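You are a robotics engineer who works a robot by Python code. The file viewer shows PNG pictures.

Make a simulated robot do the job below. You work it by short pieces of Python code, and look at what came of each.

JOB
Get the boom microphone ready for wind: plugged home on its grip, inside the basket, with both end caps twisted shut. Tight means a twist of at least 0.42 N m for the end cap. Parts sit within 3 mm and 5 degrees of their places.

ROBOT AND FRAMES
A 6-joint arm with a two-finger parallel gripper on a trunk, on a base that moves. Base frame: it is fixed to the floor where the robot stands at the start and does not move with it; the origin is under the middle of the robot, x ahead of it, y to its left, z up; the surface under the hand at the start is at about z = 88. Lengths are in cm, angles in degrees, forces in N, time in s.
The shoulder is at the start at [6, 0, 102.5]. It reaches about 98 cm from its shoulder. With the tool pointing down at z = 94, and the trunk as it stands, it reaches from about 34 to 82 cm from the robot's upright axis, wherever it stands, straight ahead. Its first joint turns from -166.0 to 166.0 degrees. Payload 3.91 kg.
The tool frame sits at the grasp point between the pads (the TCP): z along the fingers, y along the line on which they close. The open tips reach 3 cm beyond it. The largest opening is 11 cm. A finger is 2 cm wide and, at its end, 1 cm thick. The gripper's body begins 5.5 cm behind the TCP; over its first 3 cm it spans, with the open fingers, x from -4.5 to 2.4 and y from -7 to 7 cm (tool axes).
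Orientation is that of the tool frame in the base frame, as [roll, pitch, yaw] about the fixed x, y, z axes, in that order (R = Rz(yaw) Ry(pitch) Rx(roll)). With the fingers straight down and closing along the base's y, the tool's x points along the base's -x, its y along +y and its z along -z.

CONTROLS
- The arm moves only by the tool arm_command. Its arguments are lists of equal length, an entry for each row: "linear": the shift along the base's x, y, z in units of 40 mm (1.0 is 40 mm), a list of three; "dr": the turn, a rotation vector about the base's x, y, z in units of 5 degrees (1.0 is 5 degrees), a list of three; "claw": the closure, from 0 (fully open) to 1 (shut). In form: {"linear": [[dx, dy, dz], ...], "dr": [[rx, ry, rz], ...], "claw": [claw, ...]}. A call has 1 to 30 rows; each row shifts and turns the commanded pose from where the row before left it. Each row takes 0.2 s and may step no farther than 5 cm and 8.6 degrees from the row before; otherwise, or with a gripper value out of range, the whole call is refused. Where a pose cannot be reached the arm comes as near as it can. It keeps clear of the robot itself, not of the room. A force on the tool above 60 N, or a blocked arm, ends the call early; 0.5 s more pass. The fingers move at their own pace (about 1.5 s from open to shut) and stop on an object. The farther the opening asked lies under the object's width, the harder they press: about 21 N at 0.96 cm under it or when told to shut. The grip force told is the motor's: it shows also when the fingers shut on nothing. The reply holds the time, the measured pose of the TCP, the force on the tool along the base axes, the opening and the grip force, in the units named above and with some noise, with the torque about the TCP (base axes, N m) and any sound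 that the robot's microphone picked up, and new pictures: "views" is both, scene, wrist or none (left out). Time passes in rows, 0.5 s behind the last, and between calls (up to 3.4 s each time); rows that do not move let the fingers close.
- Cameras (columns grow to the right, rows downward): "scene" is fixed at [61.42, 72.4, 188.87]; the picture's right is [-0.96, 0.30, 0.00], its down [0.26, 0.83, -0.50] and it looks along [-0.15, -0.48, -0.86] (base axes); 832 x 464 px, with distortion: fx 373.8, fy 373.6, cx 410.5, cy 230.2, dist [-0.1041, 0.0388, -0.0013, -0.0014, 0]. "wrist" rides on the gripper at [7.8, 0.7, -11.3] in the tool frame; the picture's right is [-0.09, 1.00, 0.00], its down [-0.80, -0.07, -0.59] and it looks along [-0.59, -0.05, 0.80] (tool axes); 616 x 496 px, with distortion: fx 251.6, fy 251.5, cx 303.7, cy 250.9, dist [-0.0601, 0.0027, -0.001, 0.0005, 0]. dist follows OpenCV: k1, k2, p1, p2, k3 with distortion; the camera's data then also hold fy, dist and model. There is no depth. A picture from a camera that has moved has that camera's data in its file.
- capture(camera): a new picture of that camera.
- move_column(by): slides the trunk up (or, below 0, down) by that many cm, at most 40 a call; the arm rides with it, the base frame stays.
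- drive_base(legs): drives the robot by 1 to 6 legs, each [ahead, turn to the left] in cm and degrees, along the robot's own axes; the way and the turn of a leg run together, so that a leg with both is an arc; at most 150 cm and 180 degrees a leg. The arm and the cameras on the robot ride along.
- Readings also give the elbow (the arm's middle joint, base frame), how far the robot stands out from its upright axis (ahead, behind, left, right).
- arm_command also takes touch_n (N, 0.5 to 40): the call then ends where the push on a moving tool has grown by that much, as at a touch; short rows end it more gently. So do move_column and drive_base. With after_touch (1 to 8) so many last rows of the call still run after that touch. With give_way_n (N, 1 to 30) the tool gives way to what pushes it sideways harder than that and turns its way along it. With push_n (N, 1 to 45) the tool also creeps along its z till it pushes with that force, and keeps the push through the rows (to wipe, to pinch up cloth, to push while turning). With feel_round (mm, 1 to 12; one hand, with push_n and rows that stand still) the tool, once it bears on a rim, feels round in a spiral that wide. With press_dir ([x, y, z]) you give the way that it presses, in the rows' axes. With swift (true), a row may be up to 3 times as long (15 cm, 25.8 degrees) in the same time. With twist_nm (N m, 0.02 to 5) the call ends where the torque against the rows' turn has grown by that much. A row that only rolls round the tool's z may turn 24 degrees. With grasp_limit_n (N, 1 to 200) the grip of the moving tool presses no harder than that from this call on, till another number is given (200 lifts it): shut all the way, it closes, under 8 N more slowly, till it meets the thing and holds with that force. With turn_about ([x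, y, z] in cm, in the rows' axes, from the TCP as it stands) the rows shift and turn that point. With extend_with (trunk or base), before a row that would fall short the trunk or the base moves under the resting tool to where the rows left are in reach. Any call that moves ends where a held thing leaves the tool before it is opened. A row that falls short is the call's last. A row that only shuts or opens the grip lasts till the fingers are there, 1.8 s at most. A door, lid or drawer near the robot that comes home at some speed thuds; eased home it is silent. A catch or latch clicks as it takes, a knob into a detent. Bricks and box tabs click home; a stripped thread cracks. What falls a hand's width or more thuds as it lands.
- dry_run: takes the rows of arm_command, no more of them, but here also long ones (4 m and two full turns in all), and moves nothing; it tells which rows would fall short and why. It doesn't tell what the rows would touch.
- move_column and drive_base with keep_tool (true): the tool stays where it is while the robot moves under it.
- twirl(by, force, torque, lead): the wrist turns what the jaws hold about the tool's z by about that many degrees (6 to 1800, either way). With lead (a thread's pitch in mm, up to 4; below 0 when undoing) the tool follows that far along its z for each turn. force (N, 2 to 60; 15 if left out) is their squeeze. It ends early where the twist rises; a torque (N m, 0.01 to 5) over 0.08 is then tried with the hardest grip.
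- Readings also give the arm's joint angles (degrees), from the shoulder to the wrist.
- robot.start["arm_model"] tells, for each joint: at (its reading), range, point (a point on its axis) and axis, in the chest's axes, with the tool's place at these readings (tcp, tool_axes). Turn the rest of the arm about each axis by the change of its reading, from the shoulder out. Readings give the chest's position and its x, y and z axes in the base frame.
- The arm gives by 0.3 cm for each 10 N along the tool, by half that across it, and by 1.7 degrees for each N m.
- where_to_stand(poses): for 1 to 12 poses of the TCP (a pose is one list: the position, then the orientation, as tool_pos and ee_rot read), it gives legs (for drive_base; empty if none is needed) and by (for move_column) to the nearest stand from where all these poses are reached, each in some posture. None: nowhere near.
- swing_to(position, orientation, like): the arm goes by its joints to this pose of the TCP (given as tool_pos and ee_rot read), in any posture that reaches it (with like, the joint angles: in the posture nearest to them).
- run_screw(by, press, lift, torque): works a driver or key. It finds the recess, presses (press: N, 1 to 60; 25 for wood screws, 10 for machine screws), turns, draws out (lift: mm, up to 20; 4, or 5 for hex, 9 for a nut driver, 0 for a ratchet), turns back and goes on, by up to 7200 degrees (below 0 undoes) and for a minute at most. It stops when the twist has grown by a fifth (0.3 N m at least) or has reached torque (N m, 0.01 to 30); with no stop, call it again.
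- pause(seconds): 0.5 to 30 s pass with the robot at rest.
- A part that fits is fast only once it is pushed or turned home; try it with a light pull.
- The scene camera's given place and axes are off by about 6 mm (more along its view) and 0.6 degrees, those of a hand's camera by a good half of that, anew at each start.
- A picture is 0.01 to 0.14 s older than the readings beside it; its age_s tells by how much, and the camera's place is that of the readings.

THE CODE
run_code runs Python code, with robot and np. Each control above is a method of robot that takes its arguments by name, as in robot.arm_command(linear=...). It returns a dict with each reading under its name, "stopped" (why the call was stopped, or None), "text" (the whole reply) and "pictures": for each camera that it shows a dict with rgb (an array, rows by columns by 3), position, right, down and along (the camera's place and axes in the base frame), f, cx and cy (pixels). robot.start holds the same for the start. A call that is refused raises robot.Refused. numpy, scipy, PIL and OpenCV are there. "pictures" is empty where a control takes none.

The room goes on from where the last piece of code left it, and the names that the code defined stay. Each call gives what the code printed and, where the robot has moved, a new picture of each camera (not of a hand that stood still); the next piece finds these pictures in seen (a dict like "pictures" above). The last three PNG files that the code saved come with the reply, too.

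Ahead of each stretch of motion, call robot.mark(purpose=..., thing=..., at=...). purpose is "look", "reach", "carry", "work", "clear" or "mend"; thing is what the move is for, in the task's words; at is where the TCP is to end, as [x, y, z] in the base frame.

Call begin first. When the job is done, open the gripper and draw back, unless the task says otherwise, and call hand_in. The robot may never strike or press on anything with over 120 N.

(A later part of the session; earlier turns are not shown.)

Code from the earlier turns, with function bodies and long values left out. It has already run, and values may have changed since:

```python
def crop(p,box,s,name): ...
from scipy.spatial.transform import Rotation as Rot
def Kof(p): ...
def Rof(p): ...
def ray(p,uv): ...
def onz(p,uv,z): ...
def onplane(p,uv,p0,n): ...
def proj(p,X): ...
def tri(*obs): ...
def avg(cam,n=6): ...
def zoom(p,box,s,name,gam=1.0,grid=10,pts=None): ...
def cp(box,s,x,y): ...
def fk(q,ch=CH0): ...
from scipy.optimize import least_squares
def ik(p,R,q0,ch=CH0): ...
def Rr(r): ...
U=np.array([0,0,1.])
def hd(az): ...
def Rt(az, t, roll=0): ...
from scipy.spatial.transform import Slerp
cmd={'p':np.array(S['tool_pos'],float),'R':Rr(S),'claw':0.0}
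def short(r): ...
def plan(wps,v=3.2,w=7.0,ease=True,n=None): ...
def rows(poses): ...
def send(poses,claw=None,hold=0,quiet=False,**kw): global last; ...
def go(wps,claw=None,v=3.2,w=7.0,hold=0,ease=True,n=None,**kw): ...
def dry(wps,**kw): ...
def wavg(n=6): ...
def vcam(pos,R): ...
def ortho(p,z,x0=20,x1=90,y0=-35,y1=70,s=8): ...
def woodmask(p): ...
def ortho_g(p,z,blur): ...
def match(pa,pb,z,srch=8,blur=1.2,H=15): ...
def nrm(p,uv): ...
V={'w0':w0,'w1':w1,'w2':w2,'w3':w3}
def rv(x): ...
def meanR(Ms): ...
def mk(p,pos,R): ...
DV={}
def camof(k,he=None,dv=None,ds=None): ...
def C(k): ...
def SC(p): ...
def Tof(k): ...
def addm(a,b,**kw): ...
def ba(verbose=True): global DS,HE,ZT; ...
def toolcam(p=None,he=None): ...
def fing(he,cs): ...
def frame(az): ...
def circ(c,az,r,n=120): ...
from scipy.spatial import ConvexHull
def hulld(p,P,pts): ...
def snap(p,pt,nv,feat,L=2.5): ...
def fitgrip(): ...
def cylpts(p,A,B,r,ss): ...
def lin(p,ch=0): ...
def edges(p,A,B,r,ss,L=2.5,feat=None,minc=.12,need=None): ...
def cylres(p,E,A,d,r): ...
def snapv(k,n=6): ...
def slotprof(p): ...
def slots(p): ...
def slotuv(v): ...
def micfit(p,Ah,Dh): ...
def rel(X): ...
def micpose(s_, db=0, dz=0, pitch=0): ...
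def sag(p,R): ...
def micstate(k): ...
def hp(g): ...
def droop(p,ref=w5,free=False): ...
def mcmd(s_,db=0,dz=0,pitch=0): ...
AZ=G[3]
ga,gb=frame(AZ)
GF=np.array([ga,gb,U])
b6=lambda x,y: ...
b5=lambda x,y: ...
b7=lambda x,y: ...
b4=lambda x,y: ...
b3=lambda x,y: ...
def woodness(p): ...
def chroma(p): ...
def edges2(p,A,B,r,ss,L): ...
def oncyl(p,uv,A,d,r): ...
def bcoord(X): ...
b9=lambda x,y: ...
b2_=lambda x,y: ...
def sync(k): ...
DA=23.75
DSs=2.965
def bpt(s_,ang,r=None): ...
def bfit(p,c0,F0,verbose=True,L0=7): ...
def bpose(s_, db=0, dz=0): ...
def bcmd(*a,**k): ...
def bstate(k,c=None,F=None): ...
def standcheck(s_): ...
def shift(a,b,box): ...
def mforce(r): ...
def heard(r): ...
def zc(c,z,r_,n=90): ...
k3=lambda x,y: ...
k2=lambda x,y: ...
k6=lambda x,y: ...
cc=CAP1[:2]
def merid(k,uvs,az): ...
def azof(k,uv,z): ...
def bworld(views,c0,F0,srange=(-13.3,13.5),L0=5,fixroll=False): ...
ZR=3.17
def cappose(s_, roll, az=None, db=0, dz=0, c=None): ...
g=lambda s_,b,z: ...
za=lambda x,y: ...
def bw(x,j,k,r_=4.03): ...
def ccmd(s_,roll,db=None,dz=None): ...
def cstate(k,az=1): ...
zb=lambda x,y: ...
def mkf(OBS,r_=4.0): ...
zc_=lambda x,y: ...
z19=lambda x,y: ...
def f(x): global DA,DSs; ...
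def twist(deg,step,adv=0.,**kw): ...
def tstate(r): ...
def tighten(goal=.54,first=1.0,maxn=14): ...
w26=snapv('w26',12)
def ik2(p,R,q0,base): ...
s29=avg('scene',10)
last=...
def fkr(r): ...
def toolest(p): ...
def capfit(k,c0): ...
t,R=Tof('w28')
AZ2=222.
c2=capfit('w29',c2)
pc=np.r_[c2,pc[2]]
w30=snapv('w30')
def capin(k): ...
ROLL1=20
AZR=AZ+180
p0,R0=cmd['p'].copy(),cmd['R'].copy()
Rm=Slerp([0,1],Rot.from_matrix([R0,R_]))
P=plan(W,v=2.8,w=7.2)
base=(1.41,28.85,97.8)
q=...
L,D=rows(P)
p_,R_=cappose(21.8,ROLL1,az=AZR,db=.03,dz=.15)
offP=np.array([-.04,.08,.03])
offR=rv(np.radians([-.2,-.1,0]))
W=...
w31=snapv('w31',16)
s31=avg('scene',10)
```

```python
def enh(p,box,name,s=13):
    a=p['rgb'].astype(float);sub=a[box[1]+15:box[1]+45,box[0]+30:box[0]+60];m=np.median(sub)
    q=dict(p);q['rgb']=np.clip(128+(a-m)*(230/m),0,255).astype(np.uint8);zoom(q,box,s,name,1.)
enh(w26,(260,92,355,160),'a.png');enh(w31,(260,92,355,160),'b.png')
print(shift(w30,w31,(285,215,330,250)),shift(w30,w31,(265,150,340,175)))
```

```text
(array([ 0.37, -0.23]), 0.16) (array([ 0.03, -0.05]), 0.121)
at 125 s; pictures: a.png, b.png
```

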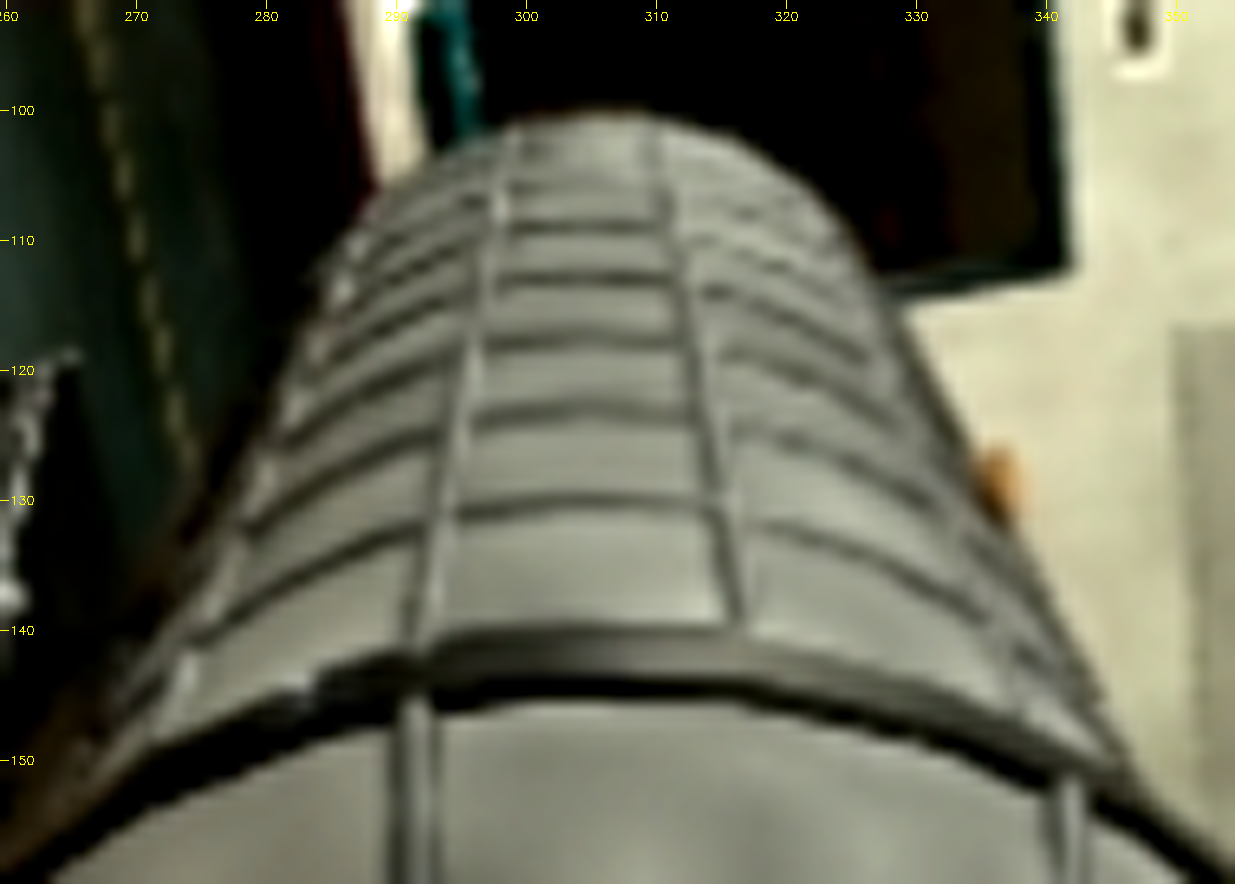

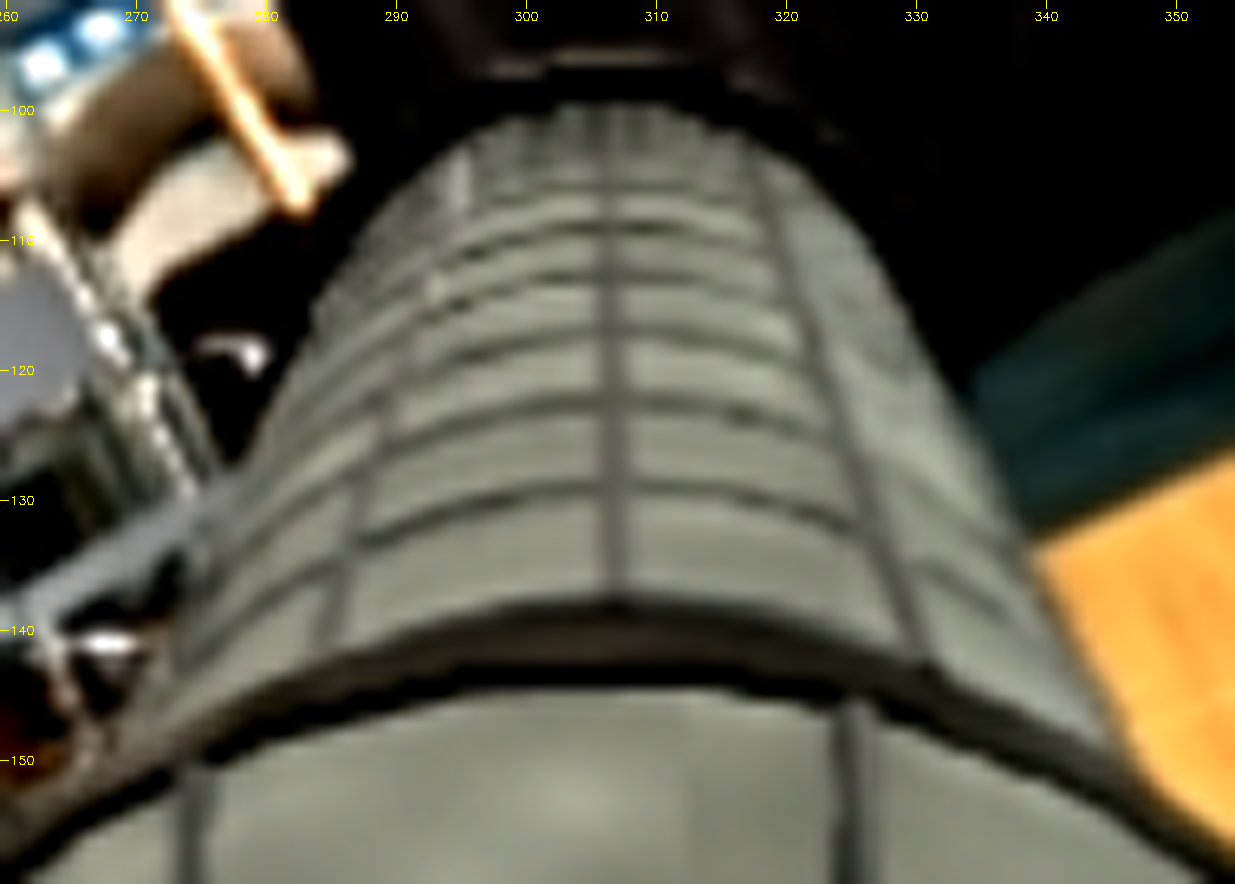

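```python
ze=lambda x,y:cp((260,92),13,x,y)
O26=[(j+1,0,q) for j,q in enumerate([(437,523),(455,425),(468,352),(481,287),(492,232)])]+[(j+1,1,q) for j,q in enumerate([(728,513),(712,418),(697,347),(684,285),(673,232)])]+[(1,-1,(205,635)),(2,-1,(243,535)),(1,2,(1000,632)),(2,2,(945,522))]
O31=[(j,0,q) for j,q in enumerate([(612,486),(611,402),(609,330),(608,275),(607,227),(606,186)])]+[(j,-1,q) for j,q in enumerate([(345,555),(375,460),(398,380)])]+[(j,1,q) for j,q in enumerate([(872,535),(843,437),(815,362),(795,302)])]
SIL26=[(1130,770),(1095,680),(1030,560),(975,455),(915,335)];SIL31=[(1125,745),(1085,660),(1040,565),(985,455),(930,360),(885,280),(255,455),(315,310),(175,610)]
def tfit(O,z0,first,r_=3.92,a0=0,sil=None):
    cam=toolcam()
    def P_(x,j,k):
        d=first+j*DSs;a=np.radians(x[5]+k*DA);return [x[0]+np.radians(x[3])*d+r_*np.cos(a),x[1]+np.radians(x[4])*d+r_*np.sin(a),x[2]+d]
    def f(x):
        e=(proj(cam,[P_(x,j,k) for j,k,_ in O])-np.array([ze(*o[2]) for o in O])).ravel()/.3
        e2=cylres(cam,np.array([ze(*q) for q in sil]),x[:3],np.array([np.radians(x[3]),np.radians(x[4]),1]),r_+x[6])*11/.4 if sil else []
        return np.r_[e,e2,(x[2]-z0)/.08,x[3]/.5,x[4]/.5,x[6]/.05]
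    s=least_squares(f,[0,0,z0,0,0,a0,0],loss='soft_l1');print(s.x,np.std(s.fun).round(2),np.sqrt(np.diag(np.linalg.inv(s.jac.T@s.jac))));return s.x
x26=tfit(O26,2.40,3.06,a0=-12);x31=tfit(O31,3.17+21.93-18.97,3.12)
x26s=tfit(O26,2.40,3.06,a0=-12,sil=SIL26);x31s=tfit(O31,3.17+21.93-18.97,3.12,sil=SIL31)
t,R=Tof('w31')
for a,b in((x31,x26),(x31s,x26s)): d=a-b;print('move rim by',GF@(R@np.r_[d[:2],0]),'tilt',GF@(R@np.r_[d[3:5],0]),'abs',GF@(R@np.r_[a[:2],0]),GF@(R@np.r_[a[3:5],0]))
```

```text
[ 0.    0.02  2.4   0.17 -0.12 -7.46  0.  ] 1.16 [0.03 0.04 0.08 0.13 0.17 0.33 0.05]
[-0.07  0.18  6.22 -0.03  0.38  3.13  0.  ] 0.84 [0.03 0.03 0.12 0.12 0.13 0.46 0.05]
[-0.   -0.    2.4   0.21  0.02 -7.59  0.07] 1.19 [0.03 0.04 0.08 0.12 0.14 0.34 0.03]
[-0.07  0.16  6.22 -0.02  0.27  3.63 -0.01] 0.9 [0.03 0.03 0.11 0.11 0.1  0.32 0.02]
move rim by [-0.   -0.13 -0.13] tilt [-0.   -0.4  -0.36] abs [-0.   -0.14 -0.13] [-0.   -0.35 -0.16]
move rim by [-0.   -0.13 -0.12] tilt [-0.   -0.15 -0.3 ] abs [-0.   -0.12 -0.12] [-0.   -0.24 -0.11]
at 125 s; pictures: none, as the robot has not moved
```

```python
t,R=Tof('w31');dP=cmd['p']-t;dR=cmd['R']@R.T
CDB,CDZ=-.02,.085
def rcmd(s_,roll=ROLL1,db=None,dz=None):
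    p,R=cappose(s_,roll,az=AZR-.1,db=CDB if db is None else db,dz=CDZ if dz is None else dz);return p+dP,dR@R
print(GF@rcmd(19)[1][:,2]*57.3, GF@(dR.T@rcmd(19)[1])[:,2]*57.3)
robot.mark(purpose='carry',thing='rear end cap onto the basket',at=rcmd(18.2)[0].tolist())
r=send([rcmd(s_) for s_ in(21.5,20.8,20.1,19.65,19.4)])
w32=snapv('w32',16);sync('w32');cstate('w32');enh(w32,(260,92,355,160),'a.png')
s32=avg('scene',10);print(shift(s31,s32,(392,172,425,200))[0])
```

```text
[-57.3   -0.23   0.02] [-57.3  -0.1  -0. ]
stopped: None | t=126.5 tool_pos=[39.64, 41.12, 105.37] ee_rot=[-89.9, -70.1, -173.3] wrist_force=[-0.1, -0.2, -0.2] moment=[0.0, 0.0, -0.01] finger_gap=8.77 gripper_force=21.0 joint angles=[61.7, 29.8, 0.0, 119.4, -64.3, 104.5, -7.4] chest position=[1.41, 28.86, 102.47]
   > joints allow a turn about the tool's z of: [180.0, -160.0]
cmd-true [-0.11  0.05  0.04] [ 0.02 -0.2  -0.19]
rim [19.29 -0.02  0.02] tilt [-0.04  0.02] F [-0.19 -0.12 -0.2 ] M [ 0.    0.   -0.01]
[-0.    0.02]
at 126 s; pictures: scene, wrist, a.png
```

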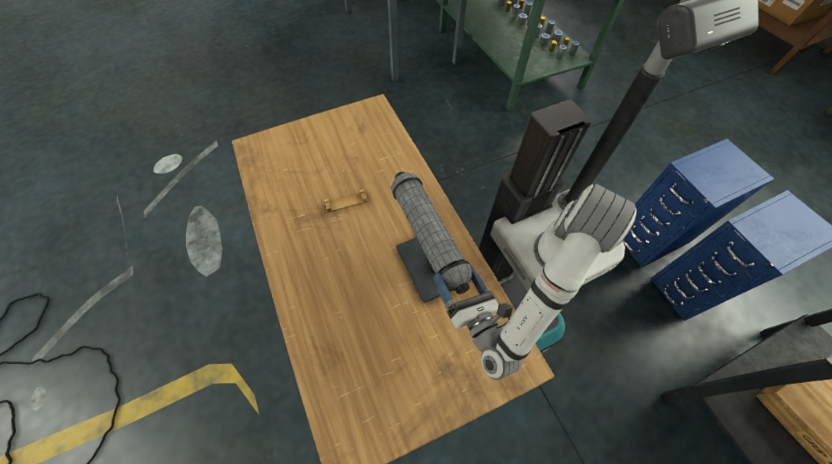

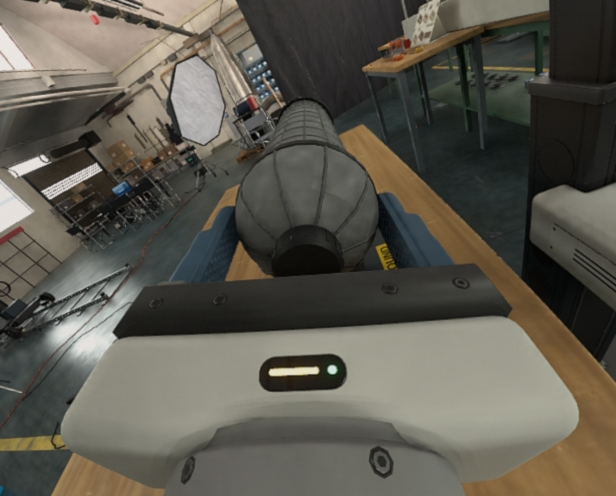

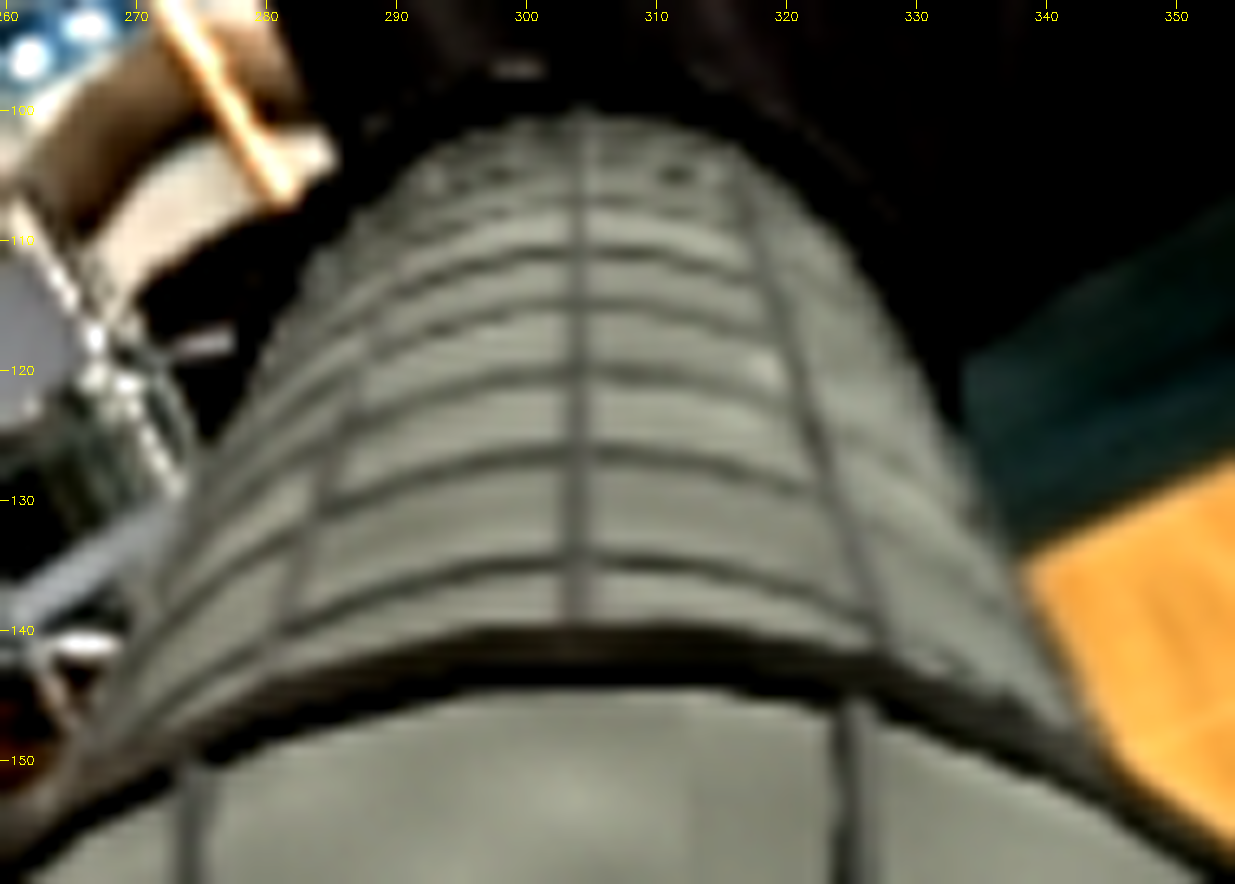

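```python
O32=[(j,0,q) for j,q in enumerate([(574,562),(577,453),(578,373),(579,303),(579,252),(580,201)])]+[(j,-1,q) for j,q in enumerate([(280,637),(315,520),(345,432),(372,355)])]+[(j,1,q) for j,q in enumerate([(872,622),(830,498),(800,410),(778,338),(762,280)])]
SIL32=[(1080,715),(1030,585),(975,470),(925,370),(880,280),(205,460),(265,350),(110,690)]
x32=tfit(O32,3.17+19.32-18.97,3.12);x32s=tfit(O32,3.17+19.32-18.97,3.12,sil=SIL32)
t,R=Tof('w32');d=((x32-x26)+(x32s-x26s))/2;mv=R@np.r_[d[:2],0];print('move',GF@mv,'tilt',GF@(R@np.r_[d[3:5],0]))
if np.linalg.norm(mv)<.25:
    p0,R0=cmd['p']+mv,cmd['R'].copy()
    r=send([(p0-ga*q,R0) for q in np.arange(.12,1.21,.135)],touch_n=4)
    w33=snapv('w33',16);sync('w33');cstate('w33');enh(w33,(260,92,355,160),'a.png')
    s33=avg('scene',10);print('basket shift px',shift(s31,s33,(392,172,425,200))[0],shift(s31,s33,(405,195,440,235))[0],'in hand',shift(w32,w33,(285,215,330,250))[0]);zoom(s33,(400,225,490,320),10,'b.png',.7)
```

```text
[ 0.   -0.03  3.76  0.25  0.17  3.44  0.  ] 1.07 [0.04 0.03 0.14 0.12 0.11 0.4  0.05]
[-0.01 -0.05  3.79  0.32  0.18  3.59  0.  ] 1.1 [0.03 0.03 0.13 0.11 0.08 0.3  0.02]
move [-0.    0.05  0.01] tilt [ 0.   -0.24  0.01]
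stopped: None | t=128.7 tool_pos=[39.86, 39.89, 105.47] ee_rot=[-89.9, -70.1, -173.3] wrist_force=[0.2, -0.6, -0.3] moment=[0.01, 0.01, 0.04] finger_gap=8.76 gripper_force=21.1 joint angles=[63.1, 29.3, 0.0, 120.5, -65.4, 103.7, -7.2] chest position=[1.42, 28.83, 102.47]
   > joints allow a turn about the tool's z of: [180.0, -160.0]
cmd-true [-0.06  0.15  0.06] [ 0.06 -0.25 -0.19]
rim [18.   -0.04  0.02] tilt [-0.04  0.05] F [-0.62  0.13 -0.3 ] M [0.01 0.01 0.04]
basket shift px [ 0.07 -0.05] [ 0.12 -0.08] in hand [-0.31 -1.44]
at 129 s; pictures: scene, wrist, a.png, b.png
```

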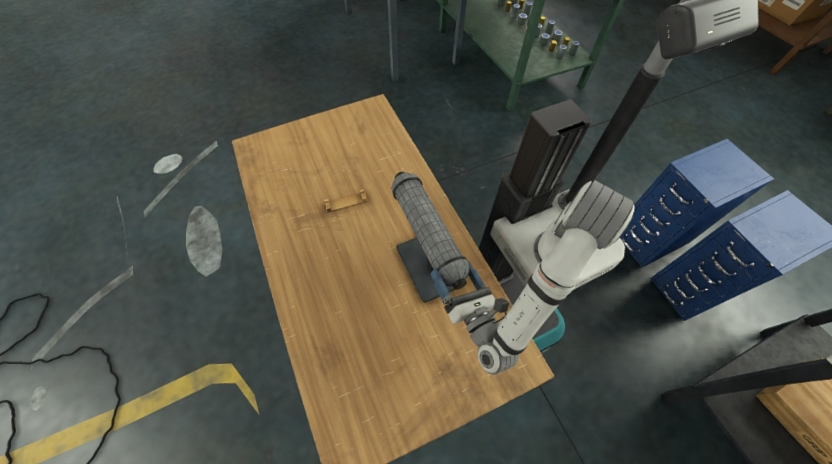

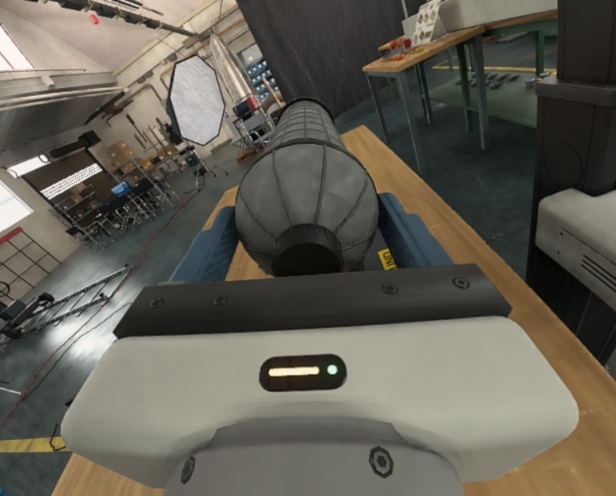

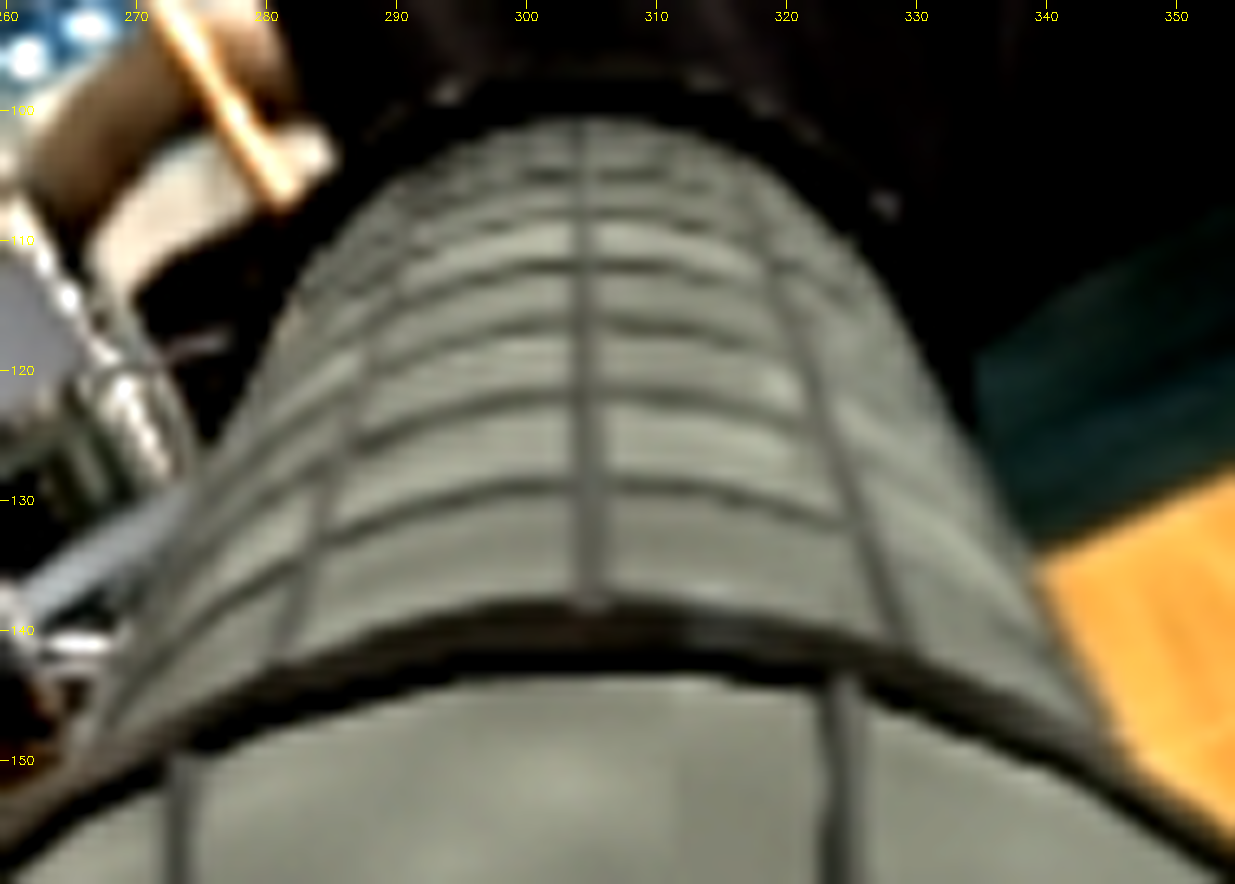

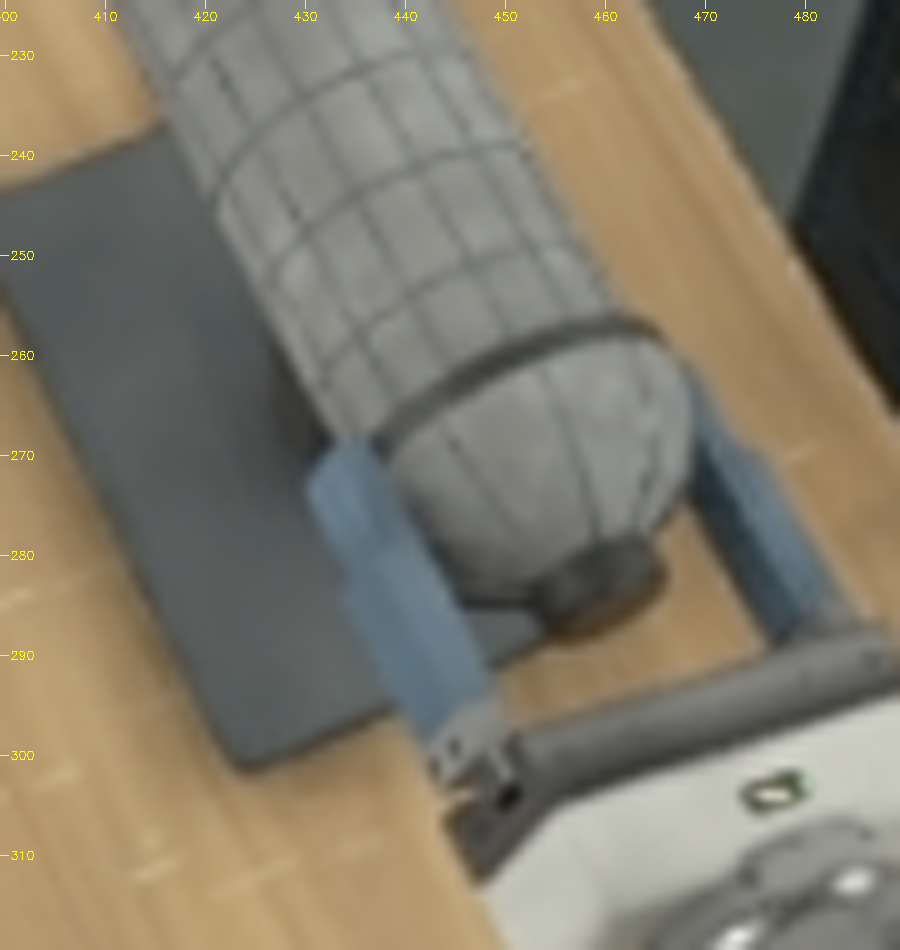

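```python
robot.mark(purpose='work',thing='rear end cap, twist shut',at=cmd['p'].tolist())
p0,R0=cmd['p'].copy(),cmd['R'].copy()
angs=[1,4]+list(np.arange(9,50,5.))+[52,54,55.5,57,58.3,59.5]
P=[(p0-ga*min(.08,.04*(i+1)),R0@Rot.from_euler('z',a,degrees=True).as_matrix()) for i,a in enumerate(angs)]
r=send(P,hold=1,twist_nm=.6);tstate(r)
w34=snapv('w34',10);s34=avg('scene',10);print('basket shift px',shift(s31,s34,(392,172,425,200))[0],'in hand',shift(w33,w34,(265,150,340,175))[0])
```

```text
stopped: None | t=133.1 tool_pos=[39.93, 39.86, 105.59] ee_rot=[-90.1, -11.2, -173.2] wrist_force=[0.3, -0.1, 4.4] moment=[-0.14, 0.4, -0.02] finger_gap=8.76 gripper_force=21.2 joint angles=[63.2, 29.2, 0.0, 120.5, -65.5, 103.7, 51.5] chest position=[1.4, 28.85, 102.48]
   > joints allow a turn about the tool's z of: [120.0, -220.0]
j7 51.5 rim [17.9   0.04  0.16] F [-0.14  0.29  4.4 ] twist 0.41 M [ 0.41 -0.09 -0.02] []
basket shift px [ 0.49 -0.23] in hand [ 0.38 -0.18]
at 133 s; pictures: scene, wrist
```

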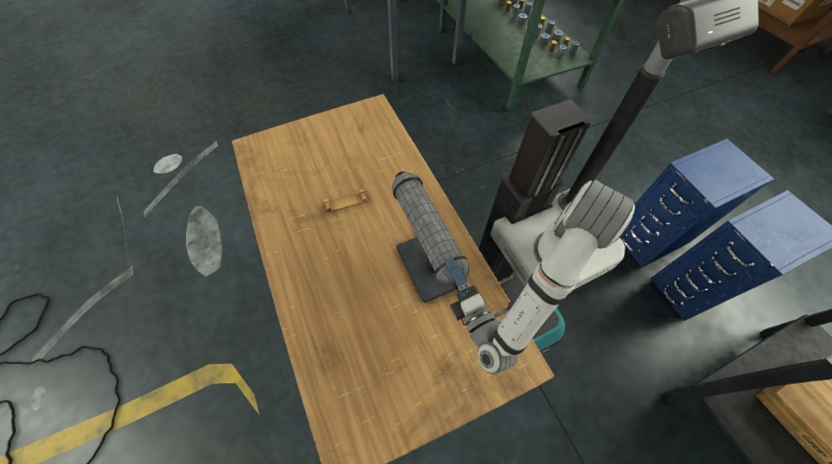

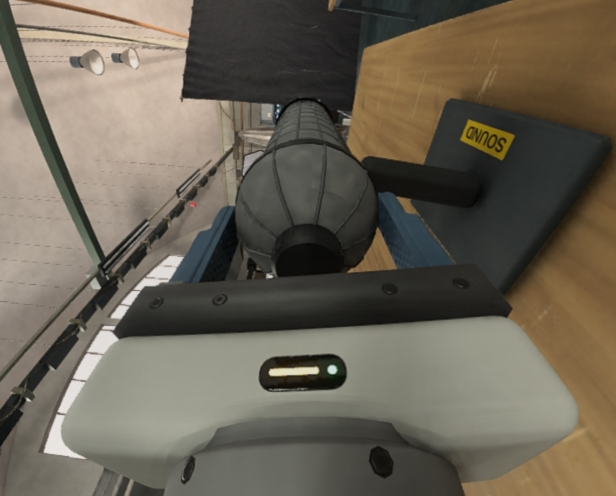

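```python
cmd['p']=cmd['p']+U*.05
tq=.41;tot=59.5
for i in range(10):
    d=1.4 if tq<.47 else .6
    r=twist(d,.7,hold=1,quiet=True);tot+=d;tq=float(-np.array(r['moment'])@Rr(r)[:,2]);print(round(tot,1),end=' ');tstate(r)
    if tq>=.6 or r['stopped'] or heard(r): break
w35=snapv('w35',10);s35=avg('scene',10);print('basket shift px',shift(s31,s35,(392,172,425,200))[0],'in hand',shift(w34,w35,(265,150,340,175))[0],'stand',shift(s31,s35,(392,238,408,256))[0])
```

```text
60.9 j7 53.1 rim [17.9   0.04  0.18] F [-0.74  0.31  4.9 ] twist 0.39 M [0.39 0.03 0.02] []
62.3 j7 54.5 rim [17.9   0.04  0.18] F [-0.28  0.67  4.6 ] twist 0.42 M [ 0.42 -0.18 -0.02] []
63.7 j7 56.0 rim [17.91  0.02  0.18] F [-1.56  2.93  4.6 ] twist 0.42 M [ 0.42 -0.13  0.06] []
65.1 j7 57.1 rim [17.91  0.01  0.19] F [-0.75  2.03  5.1 ] twist 0.61 M [ 0.61 -0.1   0.05] []
basket shift px [ 0.5  -0.23] in hand [-0.92  0.73] stand [ 0.   -0.04]
at 136 s; pictures: scene, wrist
```

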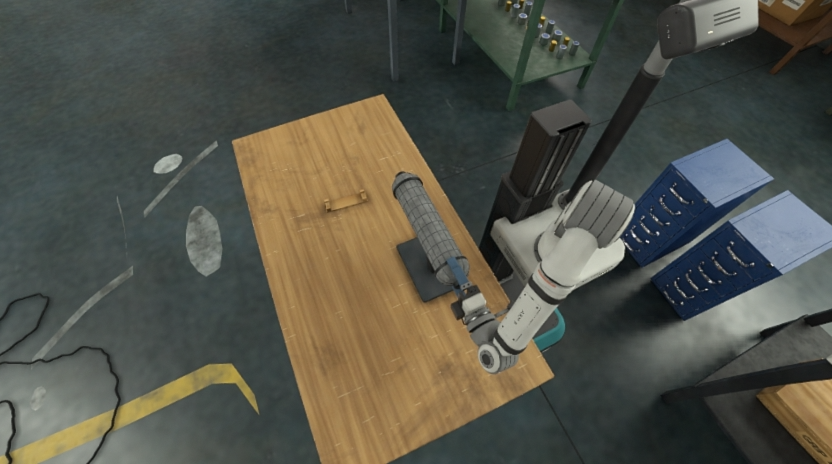

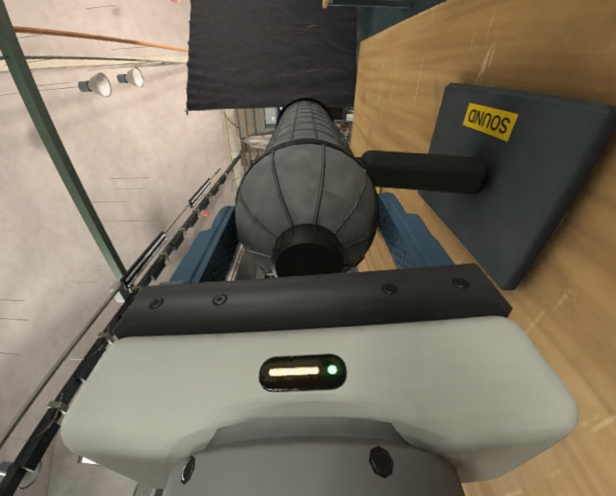

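```python
r=twist(.35,.7,hold=2,quiet=True);tstate(r)
robot.mark(purpose='work',thing='rear end cap, light pull that seats the basket',at=(cmd['p']+ga*.25).tolist())
p0=cmd['p']+U*.08;R0=cmd['R']@Rot.from_euler('z',-2.2,degrees=True).as_matrix()
r=send([(p0,R0),(p0+ga*.1,R0),(p0+ga*.22,R0)],hold=2,quiet=True);tstate(r)
if (GF@mforce(r))[0]>-3:
    r=send([(p0+ga*.36,R0)],hold=2,quiet=True);tstate(r)
s36=avg('scene',10);print('basket shift px',shift(s31,s36,(392,172,425,200))[0],shift(s31,s36,(405,195,440,235))[0],'stand',shift(s31,s36,(392,238,408,256))[0])
```

```text
j7 57.1 rim [17.91  0.    0.18] F [-0.81  2.32  5.25] twist 0.6 M [ 0.6  -0.13  0.09] []
j7 56.4 rim [17.92  0.    0.19] F [-4.47 -0.16  0.27] twist 0.02 M [ 0.02 -0.11  0.05] []
basket shift px [ 0.38 -0.17] [ 0.71 -0.31] stand [ 0.03 -0.08]
at 138 s; pictures: scene, wrist
```

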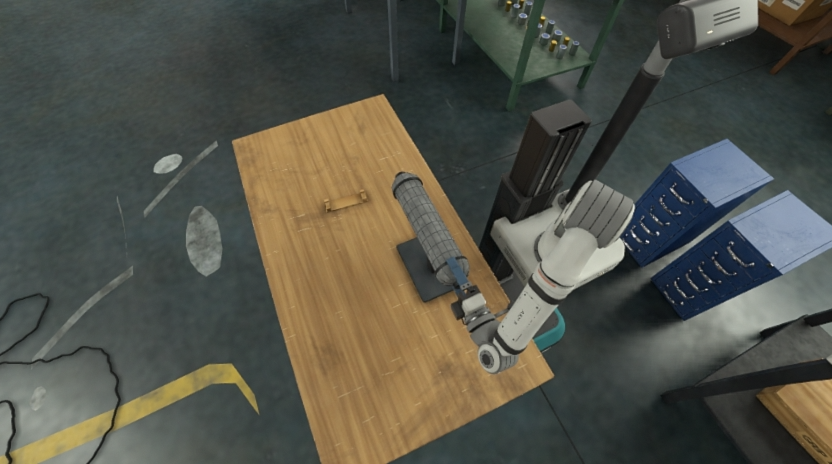

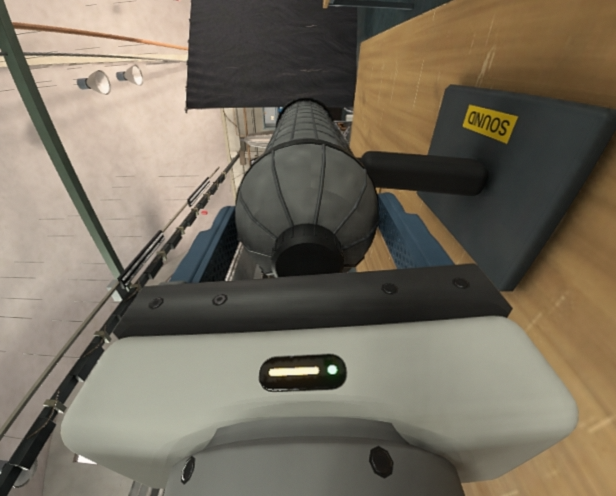

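```python
p0,R0=cmd['p']-ga*.1,cmd['R'].copy()
Rup=rv(gb*np.radians(22))@R0
if Rup[2,2]>0: Rup=rv(-gb*np.radians(22))@R0
W=[(p0+ga*5,R0),(p0+ga*9+gb*1+U*2,Slerp([0,1],Rot.from_matrix([R0,Rup]))(.35).as_matrix()),(p0+ga*12+gb*2+U*8,Rup)]
P=[(p0,R0)]+plan(W,v=2.6);L,D=rows(P);dr_=robot.dry_run(linear=L,dr=D,claw=[0]*len(L))['text'];print(dr_)
if dr_.startswith('every row'):
    robot.mark(purpose='clear',thing='rear end cap',at=W[-1][0].tolist())
    r=send(P,claw=[.06]+[0]*(len(P)-1))
    w37=snapv('w37',12);s37=avg('scene',16)
    print('basket shift px',shift(s29,s37,(392,172,425,200))[0],shift(s29,s37,(405,195,440,235))[0],'stand',shift(s29,s37,(392,238,408,256))[0])
    zoom(s37,(380,160,485,310),7,'a.png',.7);zoom(w37,(170,20,450,280),4,'b.png',.6)
```

```text
every row is in reach
stopped: None | t=140.1 tool_pos=[40.6, 52.2, 113.46] ee_rot=[-112.2, -6.1, -170.7] wrist_force=[-0.6, 0.0, -0.9] moment=[0.03, -0.01, 0.0] finger_gap=10.99 gripper_force=0.0 joint angles=[53.9, 22.8, 0.0, 99.6, -50.1, 105.7, 39.0] chest position=[1.41, 28.86, 102.47]
   > joints allow a turn about the tool's z of: [130.0, -210.0]
basket shift px [-0.02  0.08] [0.14 0.07] stand [ 0.07 -0.07]
at 140 s; pictures: scene, wrist, a.png, b.png
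```

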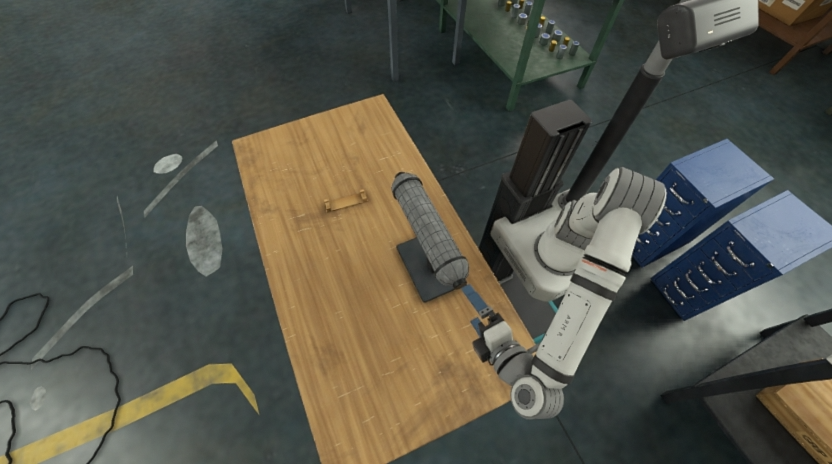

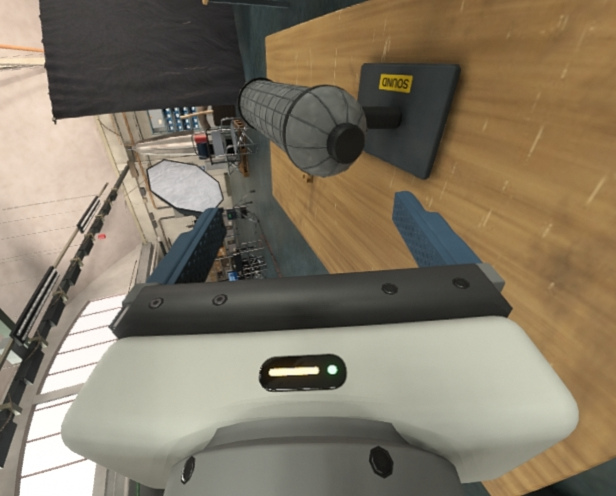

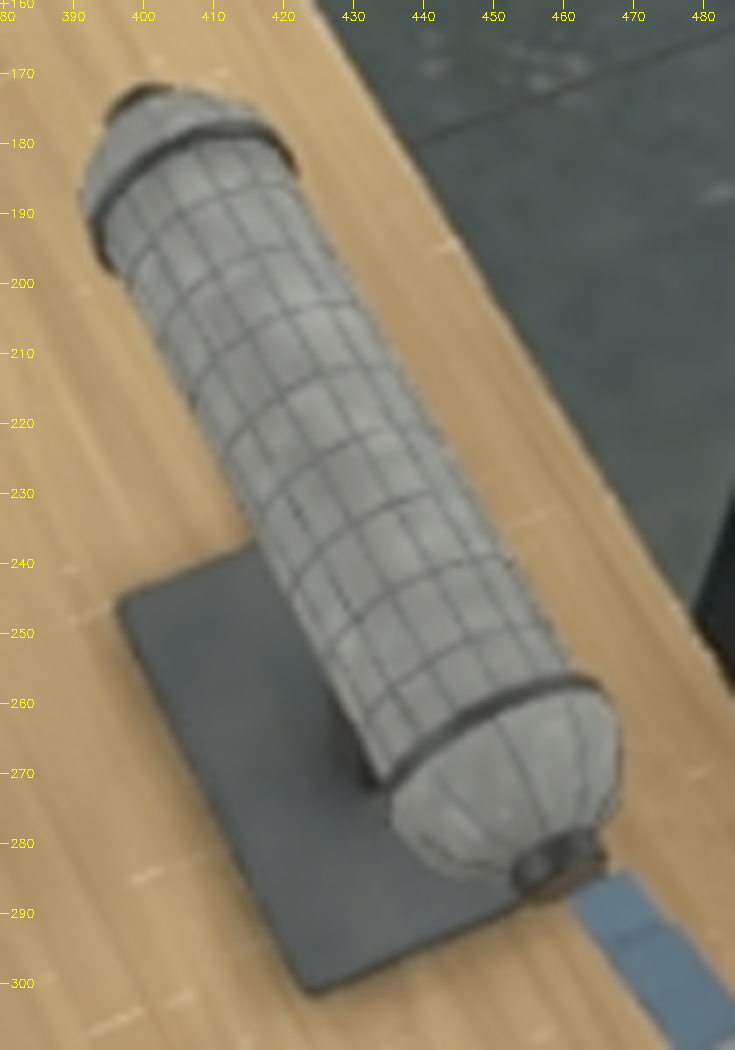

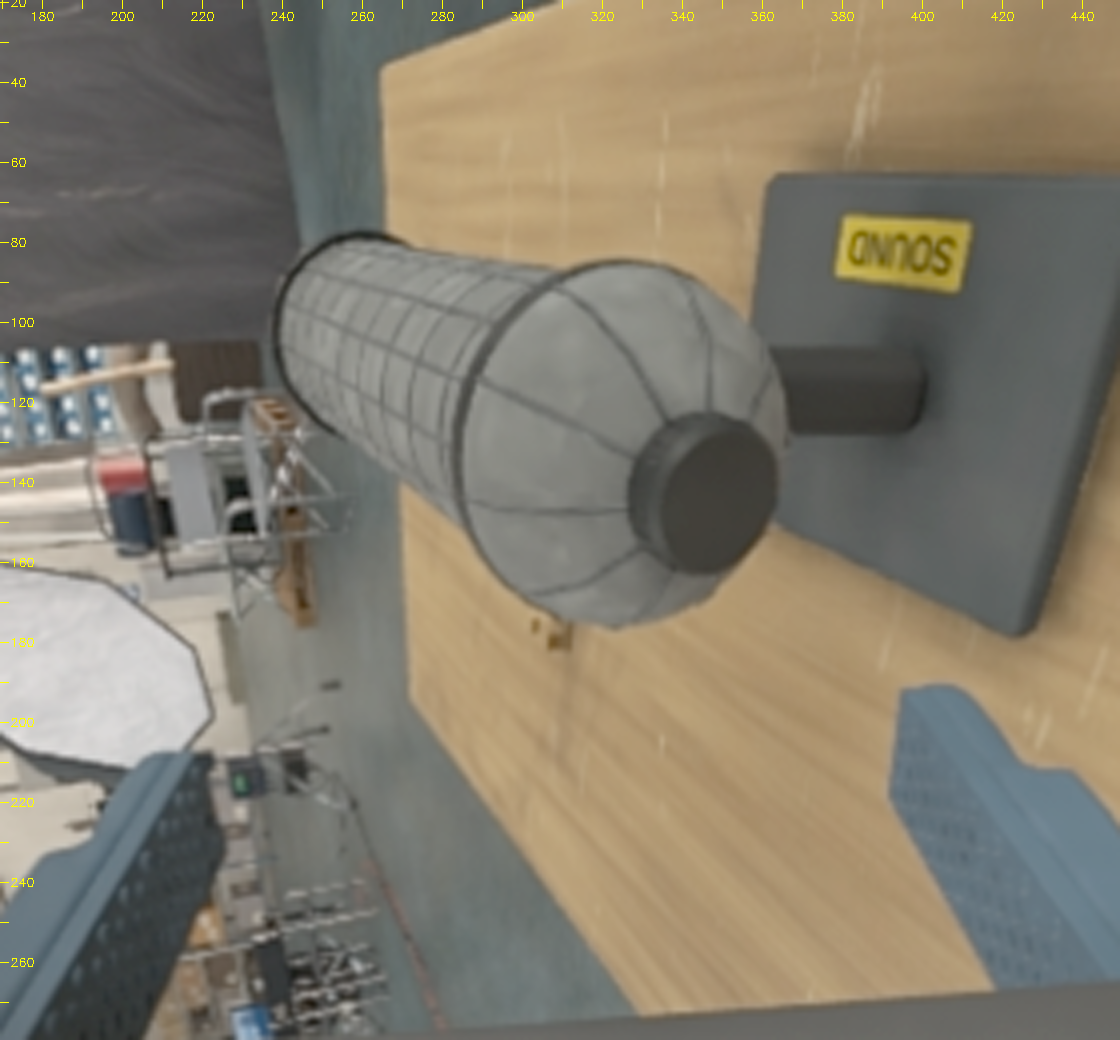

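Request:
hand_in()

```text
Handed in.
```

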